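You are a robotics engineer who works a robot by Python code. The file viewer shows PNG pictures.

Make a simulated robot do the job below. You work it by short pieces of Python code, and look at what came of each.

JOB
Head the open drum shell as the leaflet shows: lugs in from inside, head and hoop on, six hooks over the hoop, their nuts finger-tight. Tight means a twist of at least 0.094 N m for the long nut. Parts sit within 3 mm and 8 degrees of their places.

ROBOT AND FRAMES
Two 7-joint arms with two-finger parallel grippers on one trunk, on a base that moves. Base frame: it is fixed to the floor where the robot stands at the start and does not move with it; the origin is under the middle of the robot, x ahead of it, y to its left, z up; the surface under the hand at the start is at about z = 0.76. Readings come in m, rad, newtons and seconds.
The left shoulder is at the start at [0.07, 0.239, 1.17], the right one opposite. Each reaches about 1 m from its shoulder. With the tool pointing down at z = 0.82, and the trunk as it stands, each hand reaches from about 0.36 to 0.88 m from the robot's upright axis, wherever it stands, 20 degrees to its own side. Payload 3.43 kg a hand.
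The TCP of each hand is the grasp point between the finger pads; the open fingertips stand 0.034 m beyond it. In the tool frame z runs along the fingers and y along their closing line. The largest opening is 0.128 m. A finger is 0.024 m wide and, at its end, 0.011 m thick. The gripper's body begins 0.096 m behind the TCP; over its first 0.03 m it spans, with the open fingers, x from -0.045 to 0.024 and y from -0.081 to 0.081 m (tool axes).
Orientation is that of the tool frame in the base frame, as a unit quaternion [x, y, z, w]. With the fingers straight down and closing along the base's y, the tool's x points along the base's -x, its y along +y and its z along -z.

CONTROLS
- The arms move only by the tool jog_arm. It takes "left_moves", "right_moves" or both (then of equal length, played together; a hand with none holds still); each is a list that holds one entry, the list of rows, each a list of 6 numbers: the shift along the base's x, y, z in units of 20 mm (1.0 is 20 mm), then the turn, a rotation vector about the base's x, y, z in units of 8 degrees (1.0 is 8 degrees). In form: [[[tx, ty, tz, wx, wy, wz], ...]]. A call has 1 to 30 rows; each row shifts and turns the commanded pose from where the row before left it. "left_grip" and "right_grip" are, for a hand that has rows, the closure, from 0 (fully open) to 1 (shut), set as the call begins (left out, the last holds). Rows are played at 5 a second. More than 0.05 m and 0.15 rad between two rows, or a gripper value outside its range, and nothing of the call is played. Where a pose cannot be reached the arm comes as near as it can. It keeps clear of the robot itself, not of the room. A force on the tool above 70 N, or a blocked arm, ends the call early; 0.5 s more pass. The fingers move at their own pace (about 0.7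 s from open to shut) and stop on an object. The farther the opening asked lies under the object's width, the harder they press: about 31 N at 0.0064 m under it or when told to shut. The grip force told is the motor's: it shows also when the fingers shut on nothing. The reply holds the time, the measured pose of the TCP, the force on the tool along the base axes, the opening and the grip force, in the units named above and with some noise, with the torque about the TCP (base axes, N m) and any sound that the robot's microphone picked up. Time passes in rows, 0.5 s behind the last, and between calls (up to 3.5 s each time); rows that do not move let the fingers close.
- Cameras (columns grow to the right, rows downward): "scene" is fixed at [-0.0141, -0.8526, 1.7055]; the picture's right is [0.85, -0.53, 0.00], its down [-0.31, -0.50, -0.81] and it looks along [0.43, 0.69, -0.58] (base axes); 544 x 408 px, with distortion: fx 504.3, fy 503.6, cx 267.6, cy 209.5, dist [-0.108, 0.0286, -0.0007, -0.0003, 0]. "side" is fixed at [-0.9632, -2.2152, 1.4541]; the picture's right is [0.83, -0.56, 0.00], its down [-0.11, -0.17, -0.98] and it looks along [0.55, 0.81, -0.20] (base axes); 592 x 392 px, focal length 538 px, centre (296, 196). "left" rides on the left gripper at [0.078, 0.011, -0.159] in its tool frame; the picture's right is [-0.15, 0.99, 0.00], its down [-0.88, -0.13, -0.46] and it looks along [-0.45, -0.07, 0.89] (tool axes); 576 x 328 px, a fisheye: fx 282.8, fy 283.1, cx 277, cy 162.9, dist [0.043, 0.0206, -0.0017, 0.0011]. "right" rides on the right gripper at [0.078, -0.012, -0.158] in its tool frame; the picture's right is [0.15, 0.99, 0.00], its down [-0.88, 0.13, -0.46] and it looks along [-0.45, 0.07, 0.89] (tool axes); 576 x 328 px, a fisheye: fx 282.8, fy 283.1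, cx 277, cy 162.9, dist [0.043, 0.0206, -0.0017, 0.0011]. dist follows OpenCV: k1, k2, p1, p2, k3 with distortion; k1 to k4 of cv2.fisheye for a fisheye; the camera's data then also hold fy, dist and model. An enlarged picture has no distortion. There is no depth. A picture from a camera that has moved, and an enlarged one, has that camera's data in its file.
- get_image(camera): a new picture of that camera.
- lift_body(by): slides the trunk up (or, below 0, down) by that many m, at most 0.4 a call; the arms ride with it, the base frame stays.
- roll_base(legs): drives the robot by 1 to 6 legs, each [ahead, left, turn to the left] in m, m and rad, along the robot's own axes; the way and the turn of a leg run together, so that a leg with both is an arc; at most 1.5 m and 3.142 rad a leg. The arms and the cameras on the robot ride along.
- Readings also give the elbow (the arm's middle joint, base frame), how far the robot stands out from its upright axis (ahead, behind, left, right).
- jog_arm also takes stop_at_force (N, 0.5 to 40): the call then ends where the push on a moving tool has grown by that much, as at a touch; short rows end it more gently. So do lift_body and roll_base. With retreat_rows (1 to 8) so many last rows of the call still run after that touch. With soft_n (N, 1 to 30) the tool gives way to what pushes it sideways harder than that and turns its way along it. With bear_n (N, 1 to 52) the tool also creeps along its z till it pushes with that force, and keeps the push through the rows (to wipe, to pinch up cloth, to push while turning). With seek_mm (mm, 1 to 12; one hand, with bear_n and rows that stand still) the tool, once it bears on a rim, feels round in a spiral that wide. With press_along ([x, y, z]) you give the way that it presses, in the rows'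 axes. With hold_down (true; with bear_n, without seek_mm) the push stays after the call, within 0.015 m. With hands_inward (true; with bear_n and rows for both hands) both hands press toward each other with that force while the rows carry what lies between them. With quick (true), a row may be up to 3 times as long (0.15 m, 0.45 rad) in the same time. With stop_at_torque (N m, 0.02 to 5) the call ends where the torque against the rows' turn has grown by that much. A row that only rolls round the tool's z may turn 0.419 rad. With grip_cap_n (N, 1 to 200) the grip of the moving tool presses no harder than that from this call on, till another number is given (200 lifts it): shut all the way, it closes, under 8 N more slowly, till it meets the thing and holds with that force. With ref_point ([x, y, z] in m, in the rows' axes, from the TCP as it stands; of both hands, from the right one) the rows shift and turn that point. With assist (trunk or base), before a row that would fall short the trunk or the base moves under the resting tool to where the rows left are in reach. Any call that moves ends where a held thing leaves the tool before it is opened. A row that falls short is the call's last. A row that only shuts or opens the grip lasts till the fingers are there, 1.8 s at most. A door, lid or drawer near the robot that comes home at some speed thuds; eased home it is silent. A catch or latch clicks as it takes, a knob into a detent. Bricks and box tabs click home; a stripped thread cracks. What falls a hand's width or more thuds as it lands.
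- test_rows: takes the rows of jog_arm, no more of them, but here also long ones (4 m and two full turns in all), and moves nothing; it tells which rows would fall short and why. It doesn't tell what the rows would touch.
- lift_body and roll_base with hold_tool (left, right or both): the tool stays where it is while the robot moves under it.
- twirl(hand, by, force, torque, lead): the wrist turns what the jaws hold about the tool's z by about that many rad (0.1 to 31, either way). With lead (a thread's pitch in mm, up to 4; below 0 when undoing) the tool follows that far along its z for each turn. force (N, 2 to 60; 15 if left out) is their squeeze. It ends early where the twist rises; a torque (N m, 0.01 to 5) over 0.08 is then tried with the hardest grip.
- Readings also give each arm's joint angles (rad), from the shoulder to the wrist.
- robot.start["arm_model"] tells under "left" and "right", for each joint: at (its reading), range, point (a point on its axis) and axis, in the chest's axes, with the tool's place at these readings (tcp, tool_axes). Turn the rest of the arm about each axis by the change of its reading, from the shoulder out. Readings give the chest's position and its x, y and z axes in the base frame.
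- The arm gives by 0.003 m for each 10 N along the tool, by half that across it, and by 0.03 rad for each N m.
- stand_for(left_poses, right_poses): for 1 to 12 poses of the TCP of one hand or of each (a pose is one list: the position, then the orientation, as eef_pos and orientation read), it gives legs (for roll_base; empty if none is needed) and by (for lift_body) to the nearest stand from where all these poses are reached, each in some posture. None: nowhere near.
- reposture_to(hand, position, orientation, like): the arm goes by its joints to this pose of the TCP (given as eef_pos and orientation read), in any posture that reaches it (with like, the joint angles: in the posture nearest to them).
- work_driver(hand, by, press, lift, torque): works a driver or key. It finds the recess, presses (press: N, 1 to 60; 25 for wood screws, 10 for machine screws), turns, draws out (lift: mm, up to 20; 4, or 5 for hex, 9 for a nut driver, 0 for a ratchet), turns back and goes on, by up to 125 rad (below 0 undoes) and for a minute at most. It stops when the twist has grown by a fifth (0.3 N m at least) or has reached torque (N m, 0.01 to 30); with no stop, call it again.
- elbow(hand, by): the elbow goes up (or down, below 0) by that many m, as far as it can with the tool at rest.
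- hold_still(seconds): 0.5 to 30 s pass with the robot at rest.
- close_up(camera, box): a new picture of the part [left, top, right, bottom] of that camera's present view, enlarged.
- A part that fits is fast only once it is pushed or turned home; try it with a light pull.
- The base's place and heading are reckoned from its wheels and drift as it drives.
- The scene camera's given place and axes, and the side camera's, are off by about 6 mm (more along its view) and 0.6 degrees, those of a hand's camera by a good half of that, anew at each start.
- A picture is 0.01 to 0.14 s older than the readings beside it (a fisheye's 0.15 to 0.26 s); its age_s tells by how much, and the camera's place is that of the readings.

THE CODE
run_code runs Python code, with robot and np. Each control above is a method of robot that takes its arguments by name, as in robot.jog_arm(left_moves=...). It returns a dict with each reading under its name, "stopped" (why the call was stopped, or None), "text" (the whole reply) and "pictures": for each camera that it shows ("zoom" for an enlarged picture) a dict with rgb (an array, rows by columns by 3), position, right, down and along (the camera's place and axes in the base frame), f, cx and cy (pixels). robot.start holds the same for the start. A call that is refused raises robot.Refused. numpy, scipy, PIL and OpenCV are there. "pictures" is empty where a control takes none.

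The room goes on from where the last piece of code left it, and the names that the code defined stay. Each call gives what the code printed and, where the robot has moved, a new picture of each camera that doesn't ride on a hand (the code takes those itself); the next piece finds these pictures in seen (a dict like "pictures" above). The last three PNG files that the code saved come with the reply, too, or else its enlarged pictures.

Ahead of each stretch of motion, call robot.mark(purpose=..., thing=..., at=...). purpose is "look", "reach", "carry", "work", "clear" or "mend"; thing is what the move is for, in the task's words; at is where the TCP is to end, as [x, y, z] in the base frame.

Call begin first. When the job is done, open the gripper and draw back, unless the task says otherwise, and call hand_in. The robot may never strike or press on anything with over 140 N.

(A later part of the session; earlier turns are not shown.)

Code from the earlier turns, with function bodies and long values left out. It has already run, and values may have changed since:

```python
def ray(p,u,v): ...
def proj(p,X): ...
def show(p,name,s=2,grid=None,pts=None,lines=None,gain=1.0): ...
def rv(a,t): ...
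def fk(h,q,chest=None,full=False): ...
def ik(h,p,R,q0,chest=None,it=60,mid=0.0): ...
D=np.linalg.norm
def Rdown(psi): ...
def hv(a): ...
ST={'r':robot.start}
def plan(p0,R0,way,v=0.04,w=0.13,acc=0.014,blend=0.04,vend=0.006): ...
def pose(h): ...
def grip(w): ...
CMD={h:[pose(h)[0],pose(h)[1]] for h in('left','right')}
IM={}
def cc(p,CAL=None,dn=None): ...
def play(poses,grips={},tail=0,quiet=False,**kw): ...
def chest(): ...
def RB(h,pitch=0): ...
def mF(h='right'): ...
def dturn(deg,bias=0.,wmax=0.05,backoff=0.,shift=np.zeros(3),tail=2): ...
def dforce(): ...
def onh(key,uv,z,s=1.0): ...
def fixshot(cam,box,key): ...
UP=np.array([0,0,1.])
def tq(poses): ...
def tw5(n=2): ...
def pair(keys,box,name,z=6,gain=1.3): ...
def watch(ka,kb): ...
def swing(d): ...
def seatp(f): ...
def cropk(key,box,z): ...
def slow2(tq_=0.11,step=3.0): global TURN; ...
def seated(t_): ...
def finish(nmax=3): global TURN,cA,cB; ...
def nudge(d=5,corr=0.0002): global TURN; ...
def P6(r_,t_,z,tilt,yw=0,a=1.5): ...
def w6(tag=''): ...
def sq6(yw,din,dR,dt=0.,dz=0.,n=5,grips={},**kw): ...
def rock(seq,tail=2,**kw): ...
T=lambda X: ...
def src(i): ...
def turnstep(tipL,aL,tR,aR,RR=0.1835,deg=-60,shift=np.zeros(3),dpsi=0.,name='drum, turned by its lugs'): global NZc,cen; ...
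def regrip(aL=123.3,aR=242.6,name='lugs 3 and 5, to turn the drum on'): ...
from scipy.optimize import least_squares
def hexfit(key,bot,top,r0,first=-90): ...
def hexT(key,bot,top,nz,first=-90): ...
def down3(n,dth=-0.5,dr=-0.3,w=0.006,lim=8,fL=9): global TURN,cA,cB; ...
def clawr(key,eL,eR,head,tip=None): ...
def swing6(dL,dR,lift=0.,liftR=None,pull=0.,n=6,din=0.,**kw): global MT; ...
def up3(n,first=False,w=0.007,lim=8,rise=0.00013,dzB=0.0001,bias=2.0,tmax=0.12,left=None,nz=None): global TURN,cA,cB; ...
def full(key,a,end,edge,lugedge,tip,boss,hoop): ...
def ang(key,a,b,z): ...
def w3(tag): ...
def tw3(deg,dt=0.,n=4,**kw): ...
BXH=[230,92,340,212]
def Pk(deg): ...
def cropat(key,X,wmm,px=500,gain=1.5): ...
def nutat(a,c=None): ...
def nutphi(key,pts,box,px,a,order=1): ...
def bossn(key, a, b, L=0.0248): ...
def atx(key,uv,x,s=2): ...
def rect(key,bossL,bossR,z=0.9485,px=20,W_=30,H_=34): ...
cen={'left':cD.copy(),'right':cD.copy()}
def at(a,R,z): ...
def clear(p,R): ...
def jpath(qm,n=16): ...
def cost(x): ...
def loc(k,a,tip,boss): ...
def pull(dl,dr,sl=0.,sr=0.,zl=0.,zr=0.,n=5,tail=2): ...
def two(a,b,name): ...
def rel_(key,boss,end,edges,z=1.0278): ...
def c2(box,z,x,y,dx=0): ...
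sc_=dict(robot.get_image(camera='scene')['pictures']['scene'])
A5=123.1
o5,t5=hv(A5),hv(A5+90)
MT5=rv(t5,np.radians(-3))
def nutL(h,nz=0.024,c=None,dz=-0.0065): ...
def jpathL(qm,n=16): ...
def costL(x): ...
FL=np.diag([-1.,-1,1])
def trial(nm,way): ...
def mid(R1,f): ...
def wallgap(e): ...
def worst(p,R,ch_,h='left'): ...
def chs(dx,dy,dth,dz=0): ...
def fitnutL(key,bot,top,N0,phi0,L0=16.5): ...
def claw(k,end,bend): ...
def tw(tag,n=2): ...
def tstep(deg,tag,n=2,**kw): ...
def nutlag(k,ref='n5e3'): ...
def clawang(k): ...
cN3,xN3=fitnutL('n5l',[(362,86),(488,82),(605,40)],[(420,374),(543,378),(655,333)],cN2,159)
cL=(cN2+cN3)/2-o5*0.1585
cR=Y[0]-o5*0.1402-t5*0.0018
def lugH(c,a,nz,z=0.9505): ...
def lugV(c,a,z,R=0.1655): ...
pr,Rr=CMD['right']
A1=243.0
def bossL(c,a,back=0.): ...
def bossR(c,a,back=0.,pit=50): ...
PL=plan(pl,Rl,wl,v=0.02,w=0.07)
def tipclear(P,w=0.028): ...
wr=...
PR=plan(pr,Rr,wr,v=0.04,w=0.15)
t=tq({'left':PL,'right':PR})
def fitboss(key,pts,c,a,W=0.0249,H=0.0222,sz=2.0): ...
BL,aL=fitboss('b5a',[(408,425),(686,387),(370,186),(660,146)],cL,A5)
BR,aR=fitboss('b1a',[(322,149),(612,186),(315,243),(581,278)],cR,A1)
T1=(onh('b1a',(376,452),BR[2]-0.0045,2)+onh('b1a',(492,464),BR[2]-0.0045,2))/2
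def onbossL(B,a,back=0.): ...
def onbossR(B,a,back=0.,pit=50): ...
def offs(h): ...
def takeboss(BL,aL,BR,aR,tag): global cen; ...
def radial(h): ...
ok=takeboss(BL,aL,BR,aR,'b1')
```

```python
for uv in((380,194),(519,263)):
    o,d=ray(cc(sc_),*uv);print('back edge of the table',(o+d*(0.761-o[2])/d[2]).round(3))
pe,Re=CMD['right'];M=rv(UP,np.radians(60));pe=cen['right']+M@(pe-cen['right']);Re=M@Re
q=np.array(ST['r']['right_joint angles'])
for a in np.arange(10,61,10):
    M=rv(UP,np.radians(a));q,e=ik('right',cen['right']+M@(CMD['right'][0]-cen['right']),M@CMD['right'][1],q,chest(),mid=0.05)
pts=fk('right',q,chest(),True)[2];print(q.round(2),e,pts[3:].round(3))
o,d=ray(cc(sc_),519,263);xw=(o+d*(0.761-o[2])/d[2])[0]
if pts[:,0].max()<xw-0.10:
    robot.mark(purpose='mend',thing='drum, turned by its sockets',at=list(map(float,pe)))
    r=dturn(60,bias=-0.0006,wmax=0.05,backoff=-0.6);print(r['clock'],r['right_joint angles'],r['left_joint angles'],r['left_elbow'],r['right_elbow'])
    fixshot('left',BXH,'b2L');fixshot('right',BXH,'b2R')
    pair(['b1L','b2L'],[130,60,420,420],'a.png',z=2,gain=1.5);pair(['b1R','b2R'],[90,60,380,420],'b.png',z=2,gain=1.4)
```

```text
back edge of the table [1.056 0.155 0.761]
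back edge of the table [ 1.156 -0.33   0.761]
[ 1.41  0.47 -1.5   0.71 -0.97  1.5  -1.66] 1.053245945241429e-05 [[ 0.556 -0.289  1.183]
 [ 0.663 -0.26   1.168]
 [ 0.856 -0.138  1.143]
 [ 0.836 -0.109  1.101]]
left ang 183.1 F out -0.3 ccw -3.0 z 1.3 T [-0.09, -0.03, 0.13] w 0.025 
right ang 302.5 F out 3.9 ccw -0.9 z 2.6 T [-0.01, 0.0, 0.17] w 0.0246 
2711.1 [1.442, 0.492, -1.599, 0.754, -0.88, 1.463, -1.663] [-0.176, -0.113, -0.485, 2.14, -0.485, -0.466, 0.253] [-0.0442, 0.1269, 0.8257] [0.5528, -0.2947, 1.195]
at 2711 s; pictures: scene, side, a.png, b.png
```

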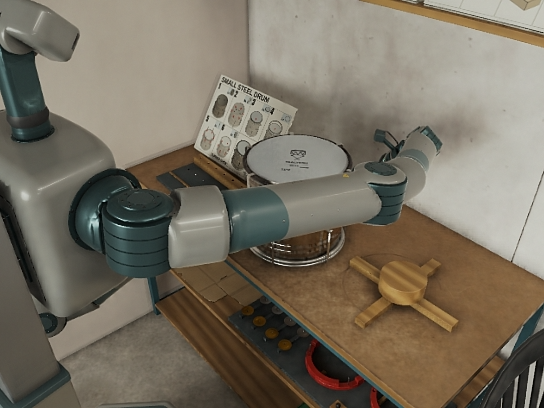

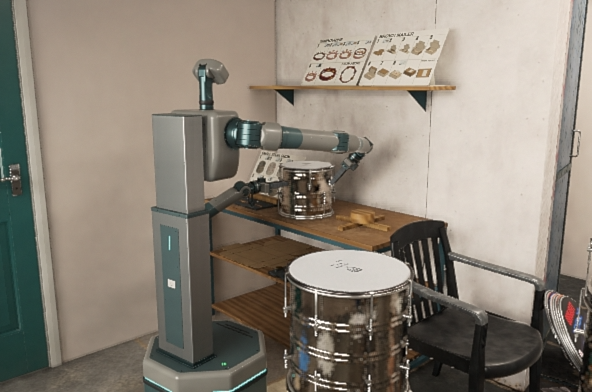

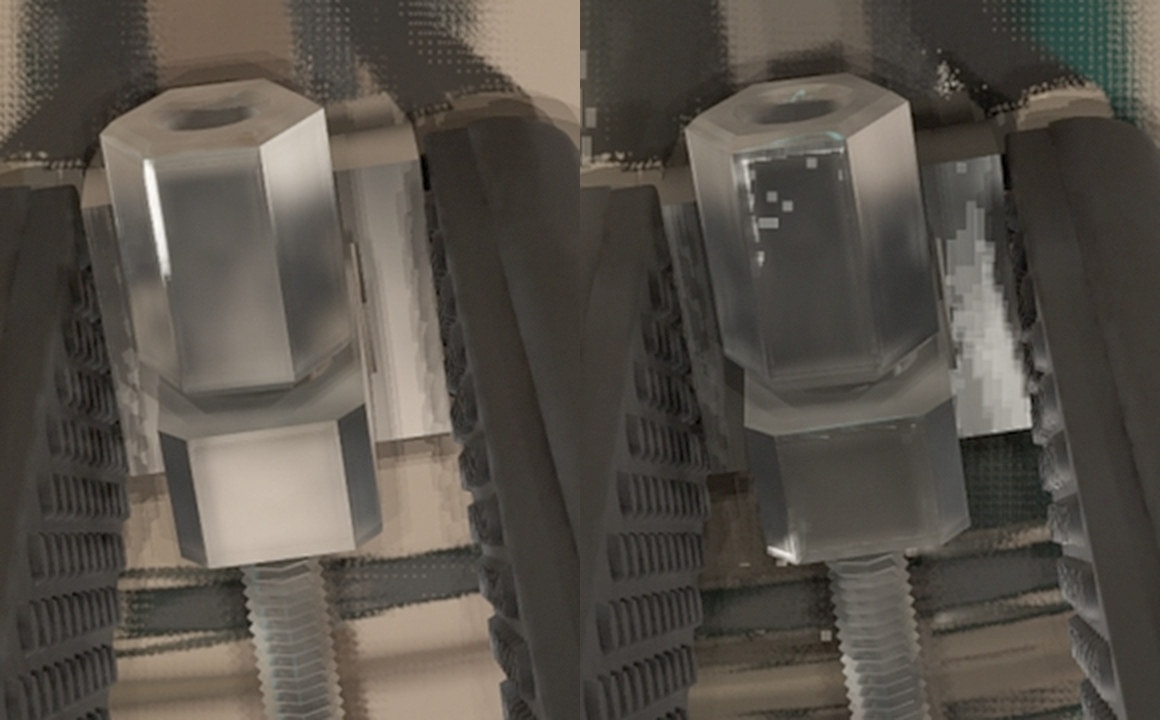

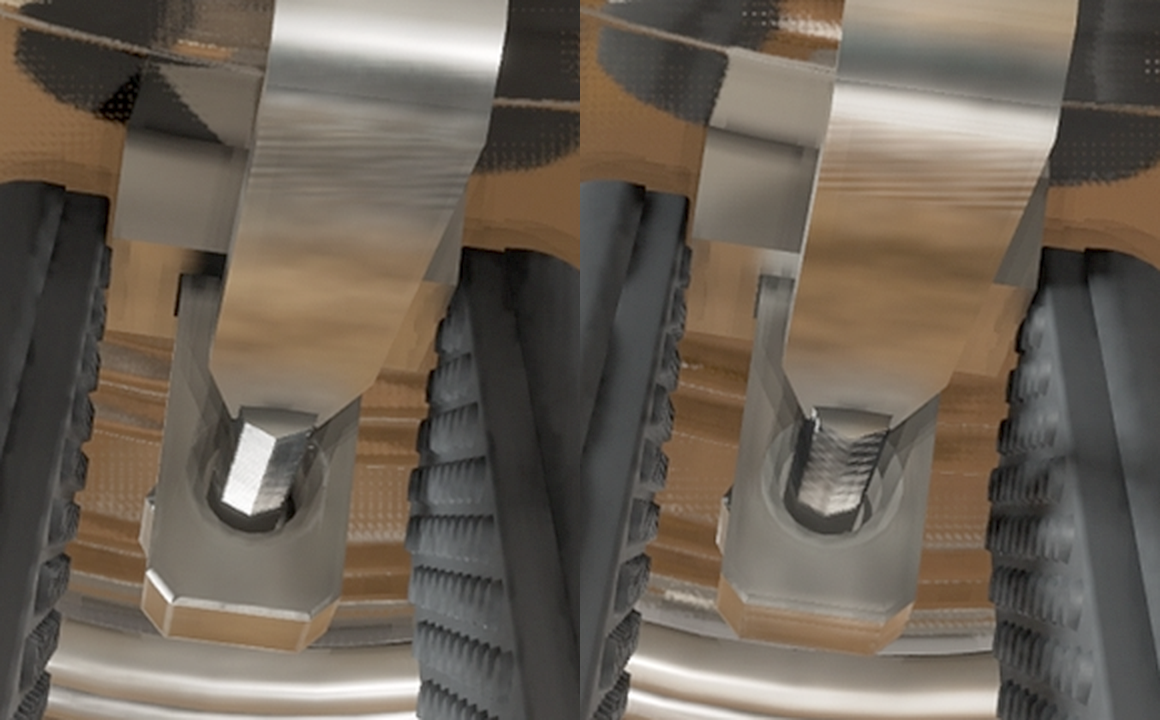

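```python
c_=cen['left'];Rt=RB(27)@FL
print('nut at 183, heading 27:',tq({'left':[(CMD['left'][0]-CMD['left'][1][:,2]*0.03,CMD['left'][1]),(np.r_[(c_+hv(183)*0.1585)[:2],0.923]-Rt[:,2]*0.06,Rt),(np.r_[(c_+hv(183)*0.1585)[:2],0.923]-Rt[:,2]*0.027,Rt)]}))
def nextboss(aL0,aL1,aR0,aR1,what):
    pl,Rl=CMD['left'];pr,Rr=CMD['right'];cl,cr=cen['left'],cen['right']
    wl=[(pl-Rl[:,2]*0.052,Rl,0.015)]+[bossL(cl,aL0+(aL1-aL0)*f,0.056)+(0.05,) for f in(1/3,2/3)]+[bossL(cl,aL1,0.054)+(0.01,),bossL(cl,aL1,0.040)]
    wr=[(pr-Rr[:,2]*0.068,Rr,0.015)]+[bossR(cr,aR0+(aR1-aR0)*f,0.078)+(0.05,) for f in(1/3,2/3)]+[bossR(cr,aR1,0.072)+(0.015,),bossR(cr,aR1,0.042)]
    PL=[(pl,Rl)]*2+plan(pl,Rl,wl,v=0.03,w=0.10);PR=[(pr,Rr)]*2+plan(pr,Rr,wr,v=0.03,w=0.10)
    t=tq({'left':PL,'right':PR});print(len(PL),len(PR),t)
    if not t.startswith('every'): return
    robot.mark(purpose='mend',thing=what,at=list(map(float,bossL(cl,aL1)[0])))
    r=play({'left':PL,'right':PR},{'left':grip(0.034),'right':grip(0.034)},tail=2);print(r['left_elbow'],'gap %.3f'%wallgap(np.array(r['left_elbow'])));return r
r=nextboss(183.1,123.1,303.1,243.1,'sockets 4 and 6, to turn the drum on')
if r:
    fixshot('left',BXH,'b4a');fixshot('right',BXH,'b6a')
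    show(cc(IM['b4a']),'a.png',2,gain=1.5);show(cc(IM['b6a']),'b.png',2,gain=1.4)
```

```text
nut at 183, heading 27: every row is in reach
16 17 every row is in reach
l t 2716.2 p [0.5663 0.3008 0.9441] psi -180.0 F [-0.11, 0.09, 0.35] T [-0.01, 0.01, -0.02] w 0.034 0.0 err [-1.  -2.3  1.6] [0.  0.  0.1] rows 19
r t 2716.2 p [ 0.5918 -0.0485  0.9945] psi -116.9 F [0.58, 0.16, -0.09] T [-0.03, -0.01, 0.01] w 0.0339 0.1 err [-1.8 -2.8  0.3] [ 0.2 -0.1 -0. ] rows 19
  >> stops so far: 3
[0.1348, 0.5688, 1.0823] gap 0.137
at 2716 s; pictures: scene, side, a.png, b.png
```

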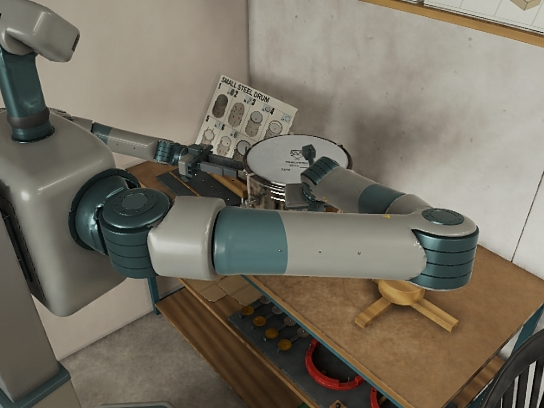

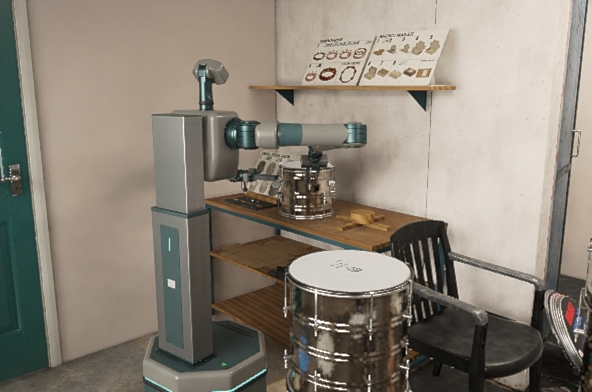

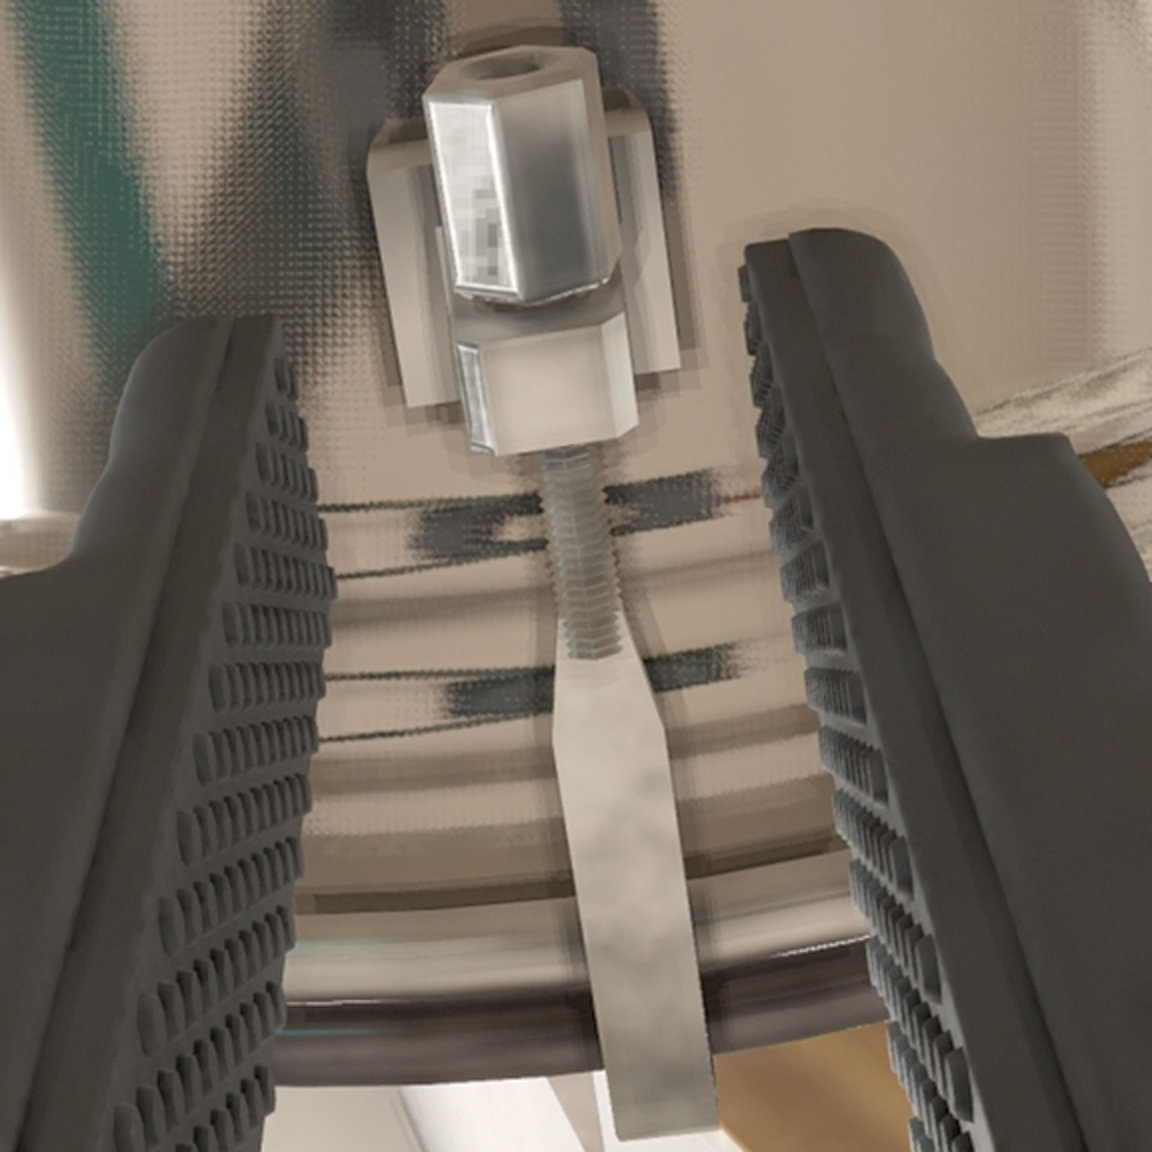

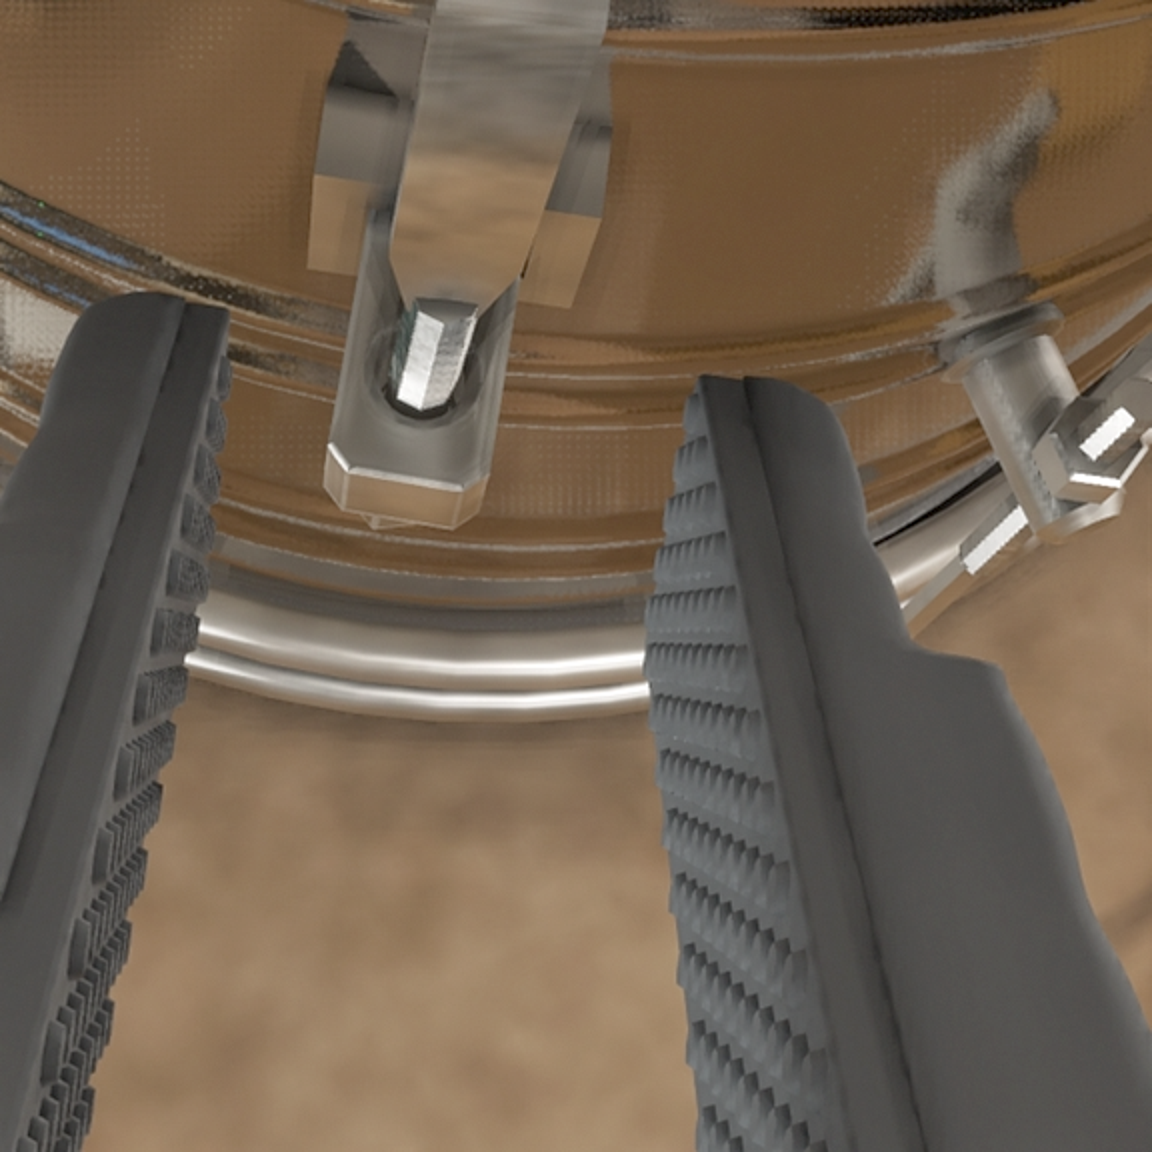

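```python
BL,aL=fitboss('b4a',[(408,406),(680,367),(368,170),(652,130)],cen['left'],123.1)
BR,aR=fitboss('b6a',[(313,176),(601,216),(307,268),(571,306)],cen['right'],243.1)
T6=(onh('b6a',(349,472),BR[2]-0.0045,2)+onh('b6a',(466,487),BR[2]-0.0045,2))/2;print('lug 6 stands out %.1f'%((T6-BR)@hv(aR)*1e3))
N4=BL+hv(aL)*0.0163-UP*0.0243
cN4,xN4=fitnutL('b4a',[(424,98),(497,98),(583,78)],[(456,295),(522,301),(604,283)],N4,135);print('nut 4 corner rel %.1f'%(xN4[3]-aL),'centre out %.1f tan %.1f z %.1f'%((cN4-BL)@hv(aL)*1e3,(cN4-BL)@hv(aL+90)*1e3,(cN4-BL)[2]*1e3))
REL4=(xN4[3]-aL,(cN4-BL)@hv(aL),(cN4-BL)@hv(aL+90),(cN4-BL)[2])
ok=takeboss(BL,aL,BR,aR,'b3');print(ok)
if ok:
    robot.mark(purpose='mend',thing='drum, turned by its sockets',at=list(map(float,bossL(cen['left'],183)[0])))
    r=dturn(60,bias=-0.0004,wmax=0.05,backoff=-0.6);print(r['clock'],r['left_elbow'],r['right_elbow'])
    fixshot('left',BXH,'b4L');fixshot('right',BXH,'b4R')
    pair(['b3L','b4L'],[130,60,420,420],'a.png',z=2,gain=1.5);pair(['b3R','b4R'],[90,60,380,420],'b.png',z=2,gain=1.4)
```

```text
b4a out -3.7 tan 2.6 z 0.6 az 123.4 cost 1.4
b6a out 1.8 tan -1.9 z -0.4 az 243.0 cost 1.9
lug 6 stands out 24.5
b4a d [ 2.5 -1.7  0.5] corner az 130.6 tilt 2.9 roll -0.8 len 17.1 cost 10.5 tool [13.6  1.3 54.7] hand heading -56.7
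nut 4 corner rel 7.2 centre out 13.5 tan -1.2 z -23.8
in: None [-0.7, 0.3, 0.2] [0.5, 0.9, 0.2]
left ang 123.0 F out -0.3 ccw -2.5 z 0.1 T [0.15, 0.2, -0.17] w 0.0249 
right ang 243.2 F out 1.1 ccw -1.1 z 0.2 T [-0.08, -0.23, -0.36] w 0.0249 
True
left ang 182.4 F out 2.3 ccw -3.7 z 0.1 T [-0.09, -0.07, 0.15] w 0.0249 
right ang 302.6 F out 4.3 ccw -1.1 z 0.4 T [-0.04, 0.06, 0.37] w 0.0248 
2725.3 [-0.0362, 0.1512, 0.8178] [0.5541, -0.3028, 1.1967]
at 2725 s; pictures: scene, side, a.png, b.png
```

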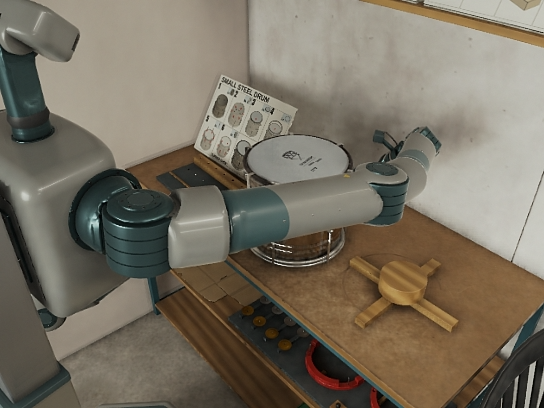

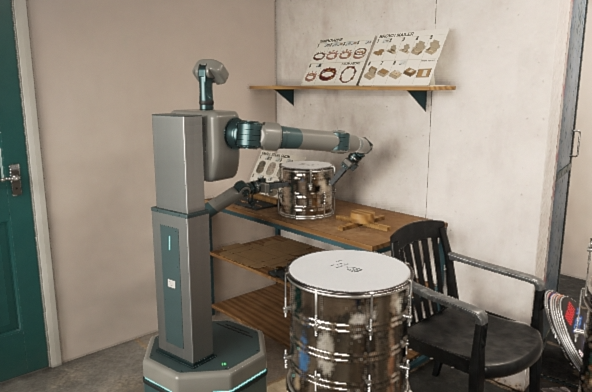

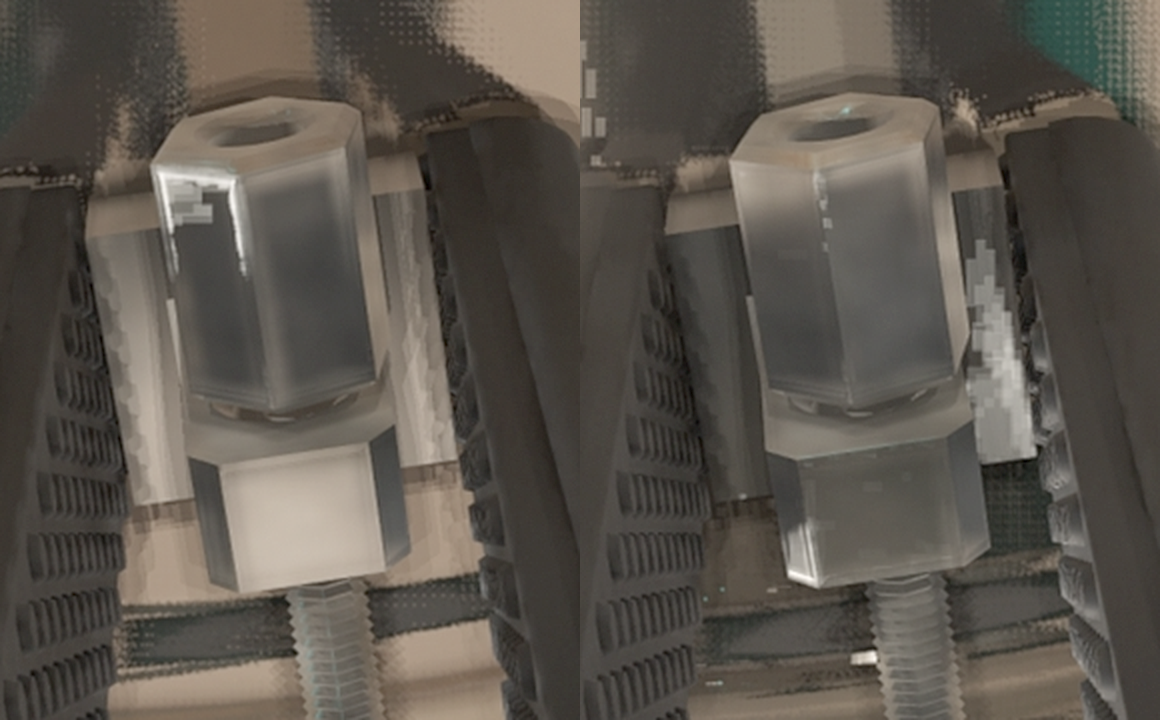

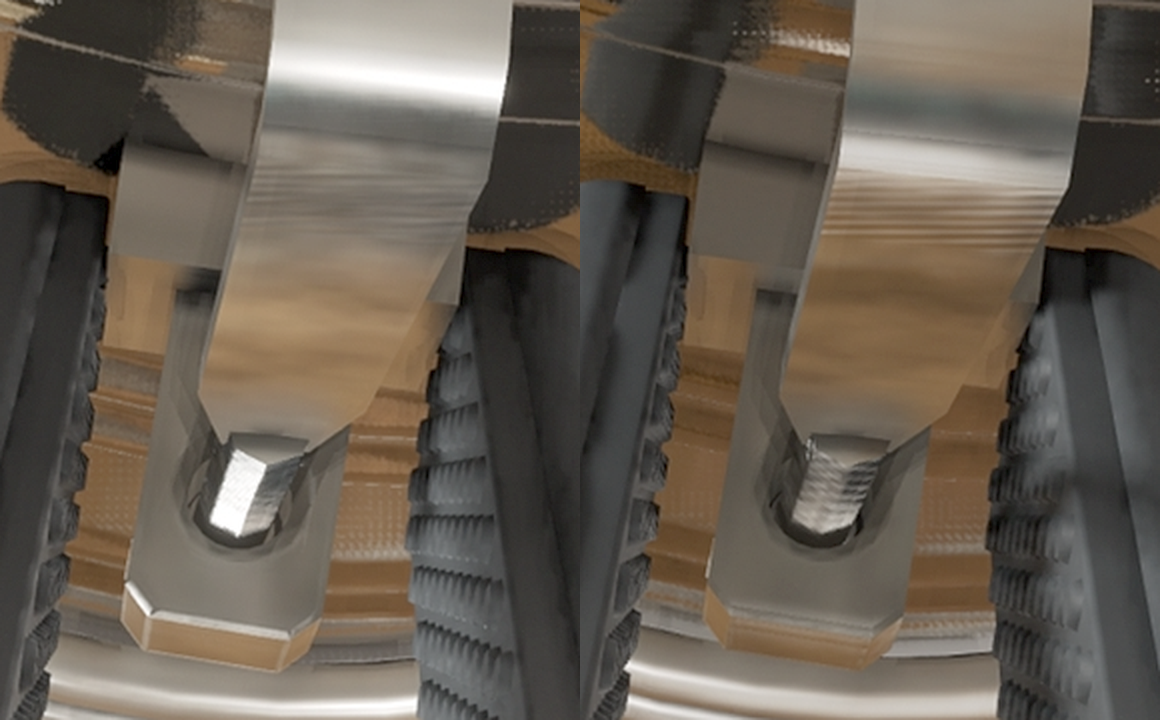

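```python
def station(a):
    global A5,o5,t5,MT5
    A5=a;o5,t5=hv(a),hv(a+90);MT5=rv(t5,np.radians(-3))
def nutpre(c,h,nz,dx=-0.0078):
    R=MT5@RB(h)@FL;return (c-R@np.array([dx,0,nz]),R)
station(182.8)
pl,Rl=CMD['left'];pr,Rr=CMD['right'];cl,cr=cen['left'],cen['right']
N4=np.r_[(cl+o5*0.1575-t5*0.001)[:2],0.9295]
wl=[(pl-Rl[:,2]*0.040,Rl,0.012),nutpre(N4,10.5,0.060)]
hov=(np.r_[((cl+cr)/2+o5*0.1625-t5*0.0015)[:2],1.078],Rdown(A5+2.5))
wr=[(pr-Rr[:,2]*0.07,Rr,0.02),(np.r_[(cr+hv(296)*0.205)[:2],1.075],RB(112,72),0.04),(np.r_[(cr+hv(245)*0.11)[:2],1.095],Rdown(245),0.06),(hov[0]-o5*0.025+UP*0.012,hov[1],0.015),hov]
PL=[(pl,Rl)]*2+plan(pl,Rl,wl,v=0.015,w=0.06);PR=[(pr,Rr)]*2+plan(pr,Rr,wr,v=0.04,w=0.14)
cR=cr;t=tq({'left':PL,'right':PR});print(len(PL),len(PR),t,[round(float(tipclear([x])),3) for x in PR])
if t.startswith('every') and tipclear(PR[8:])>0.010:
    robot.mark(purpose='mend',thing='nut of hook 4 (seat it again)',at=list(map(float,nutpre(N4,10.5,0.028)[0])))
    r=play({'left':PL,'right':PR},{'left':grip(0.032),'right':grip(0.032)},tail=2);print(r['left_elbow'],r['left_joint angles'],r['right_joint angles'])
    fixshot('left',BXH,'n4a');fixshot('right',BXH,'h4A')
    show(cc(IM['n4a']),'a.png',2,gain=1.6);show(cc(IM['h4A']),'b.png',2,gain=1.4)
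```

```text
8 24 every row is in reach [0.0, 0.0, 0.0, 0.003, 0.021, 0.021, 0.022, 0.02, 0.018, 0.016, 0.018, 0.022, 0.025, 0.028, 0.029, 0.029, 0.028, 0.028, 0.027, 0.026, 0.026, 0.025, 0.017, 0.013]
l t 2731.2 p [0.4656 0.1043 0.9253] psi -2.3 F [-0.15, 0.5, -0.11] T [0.01, -0.01, -0.02] w 0.0319 0.0 err [-0.6 -2.5  0.5] [ 0.3  0.1 -0. ] rows 26
r t 2731.2 p [0.5184 0.1183 1.0794] psi -174.7 F [0.2, -0.15, 0.05] T [0.01, 0.0, -0.01] w 0.0317 0.0 err [-0.6 -1.6  1.4] [ 0.  0. -0.] rows 26
  >> stops so far: 3
[-0.0893, 0.107, 0.828] [-0.284, -0.117, -0.586, 2.176, -0.887, -0.546, 0.543] [2.135, 0.185, -2.135, 1.77, -1.052, 1.089, 1.518]
at 2731 s; pictures: scene, side, a.png, b.png
```

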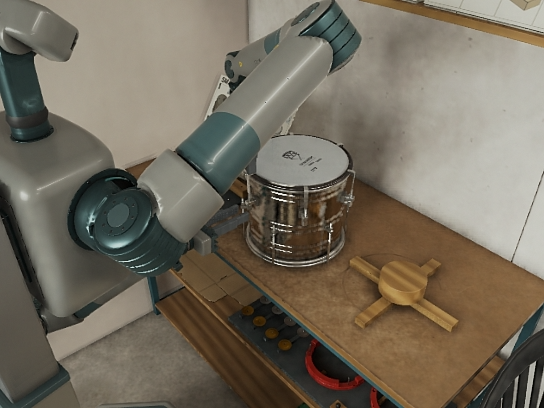

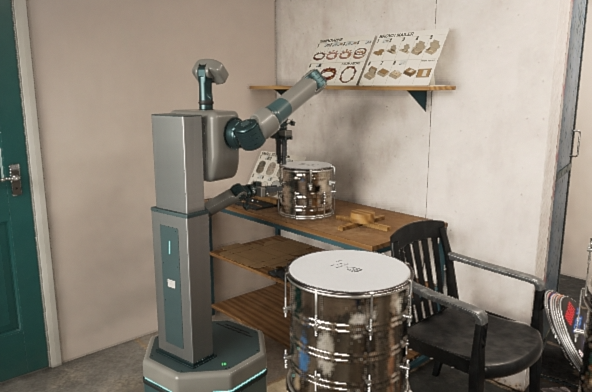

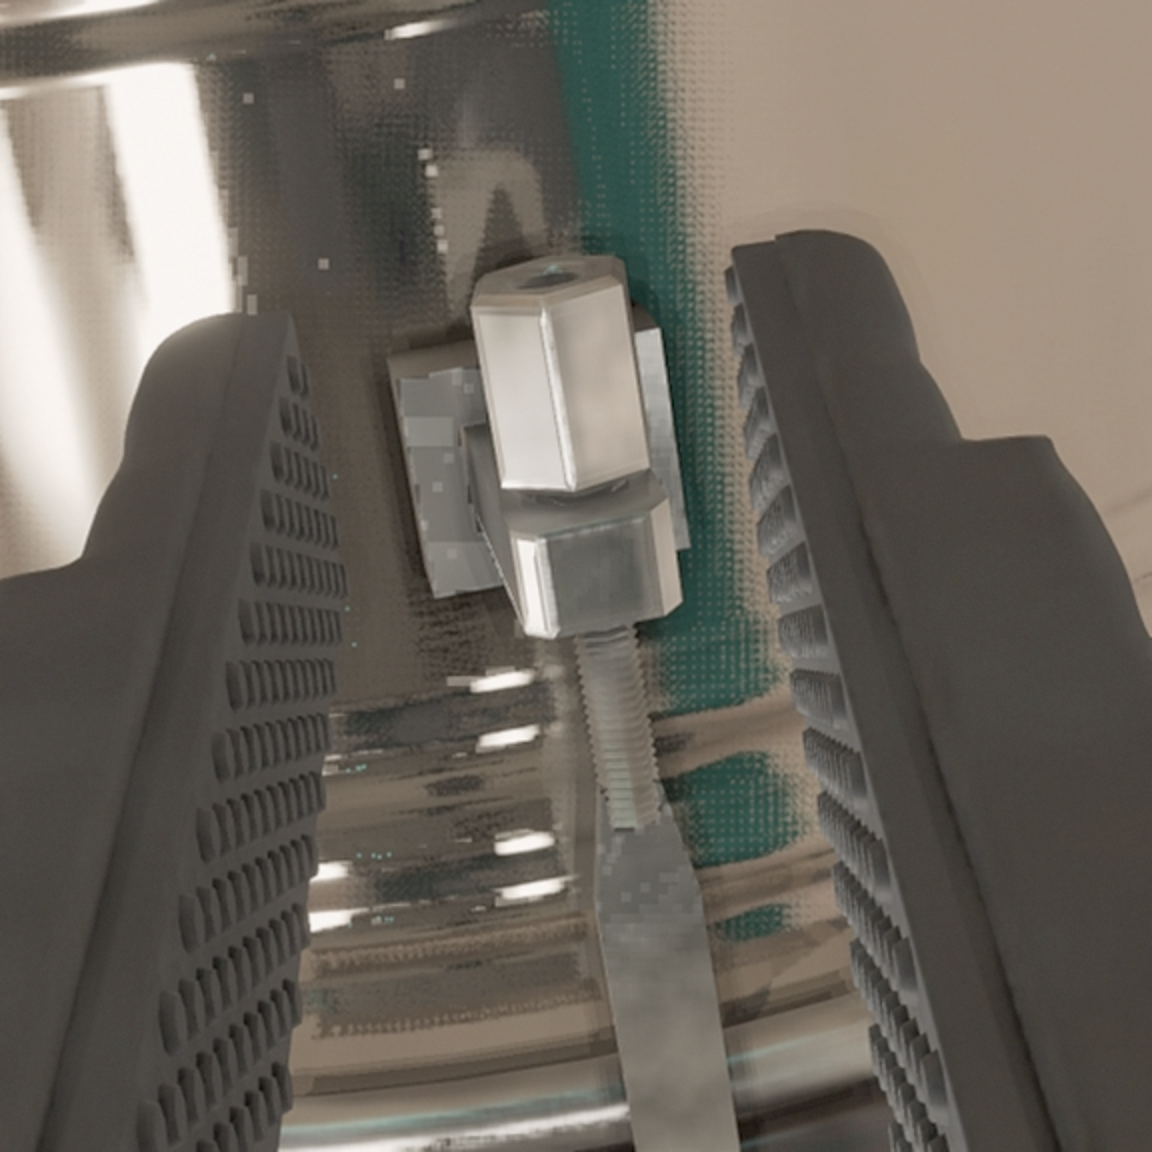

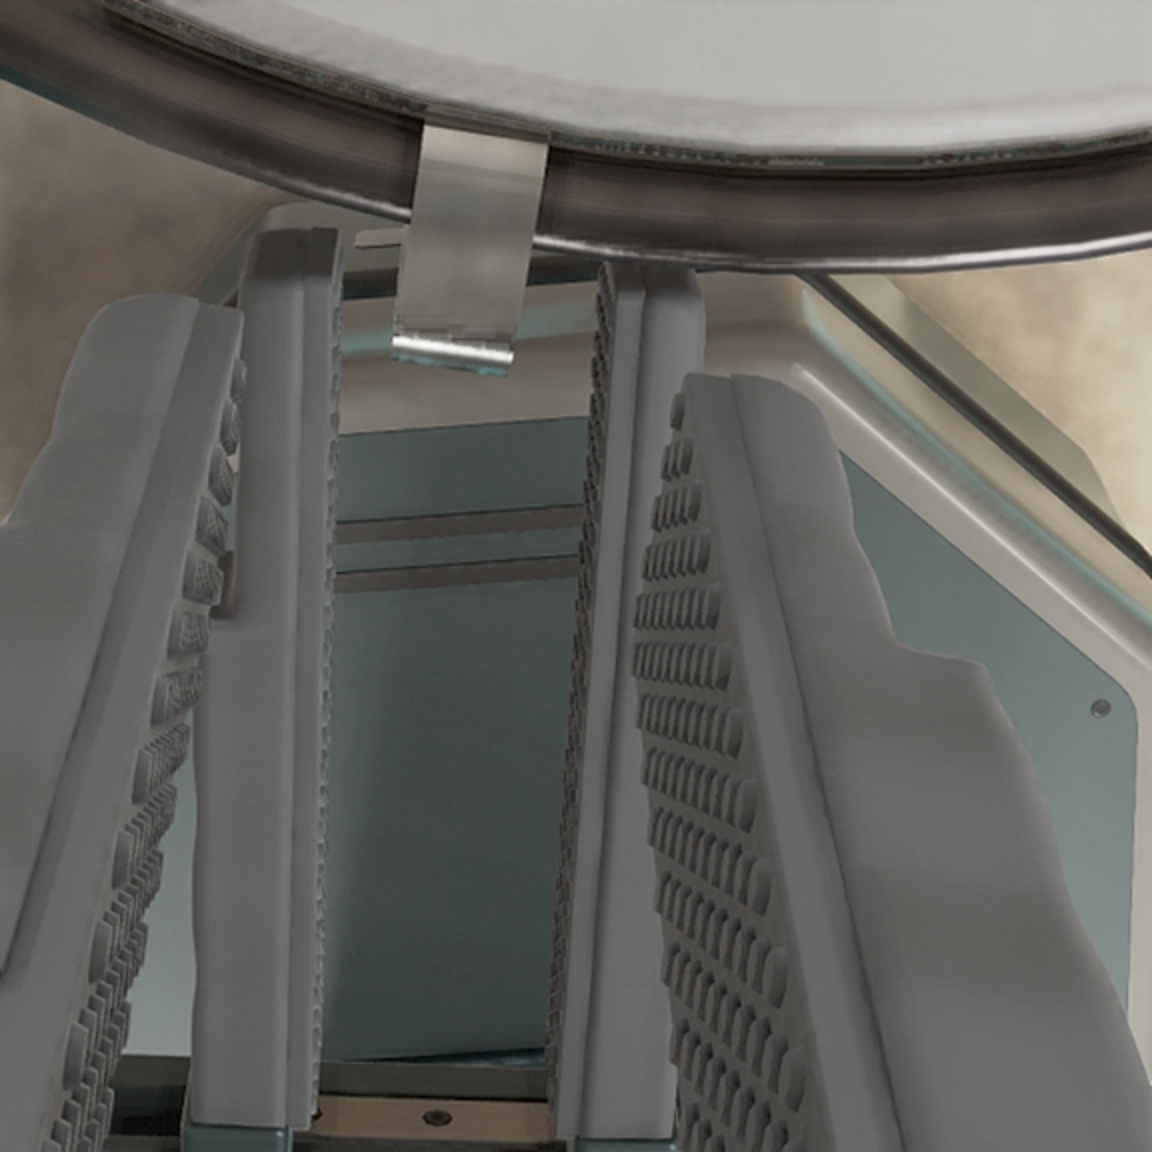

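```python
def goin(kn,bot,top,N0,phi0,kh,end,bend,tagn,tagh,dpsi=0.,nz=0.0275):
    global cNx,phix
    cNx,x=fitnutL(kn,bot,top,N0,phi0);phix=x[3];Y=claw(kh,end,bend)
    ax=np.degrees(np.arctan2(*(Y[1]-Y[0])[[1,0]]));nrm=np.mean([(ang(kh,*end,1.0278)-90),(ang(kh,*bend,1.0285)-90)]);nrm=ax+(nrm-ax+180)%360-180
    ps=(2*ax+nrm)/3+dpsi;print('hook yaw to the station %.1f'%((ps-dpsi-A5+180)%360-180))
    pl,Rl=CMD['left'];pr,Rr=CMD['right']
    gl=nutpre(cNx+offs('left'),phix-180-0.5,nz,-0.0068)
    Rn=Rdown(ps);mid_=(Y[0]+Y[1])/2;gp=mid_+offs('right')+hv(ps)*0.0143;gp[2]=1.0362+offs('right')[2]
    PL=plan(pl,Rl,[(gl[0]-gl[1][:,2]*0.022,gl[1],0.004),gl],v=0.011);PR=plan(pr,Rr,[(np.r_[gp[:2],pr[2]-0.008],Rn,0.004),(gp,Rn)],v=0.012)
    r=play({'left':PL,'right':PR},{'left':grip(0.020),'right':grip(0.022)},tail=2,stop_at_force=4)
    fixshot('left',BXH,tagn);fixshot('right',BXH,tagh)
    show(cc(IM[tagn]),'a.png',2,gain=1.6);show(cc(IM[tagh]),'b.png',2,gain=1.4)
goin('n4a',[(472,309),(548,306),(626,283)],[(504,488),(575,490),(650,468)],N4,190,'h4A',((424,124),(549,143)),((391,358),(508,376)),'n4b','h4B',dpsi=-0.5)
```

```text
n4a d [-1.4 -0.6 -1.5] corner az 191.1 tilt 3.2 roll 0.2 len 16.6 cost 7.4 tool [-5.   2.2 57.6] hand heading 10.6
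h4A end w 10.1 tool [22.7  0.1 52.4] normal 184.6
h4A bend w 9.8 tool [ 2.9 -0.2 51.8] normal 184.1
   axis -175.6 psi -174.9
hook yaw to the station 1.6
l t 2733.8 p [0.4961 0.1122 0.9237] psi -2.3 F [0.18, -0.17, -0.15] T [-0.02, 0.04, 0.01] w 0.0199 0.0 err [-1.3 -2.3  1.5] [ 0.3  0.1 -0.2] rows 6
r t 2733.8 p [0.5145 0.1182 1.0345] psi -176.1 F [0.28, 0.2, 0.01] T [-0.02, 0.0, 0.0] w 0.022 0.0 err [-1.7 -2.6 -0.3] [ 0.3 -0.1 -0. ] rows 6
  >> stops so far: 3
at 2734 s; pictures: scene, side, a.png, b.png
```

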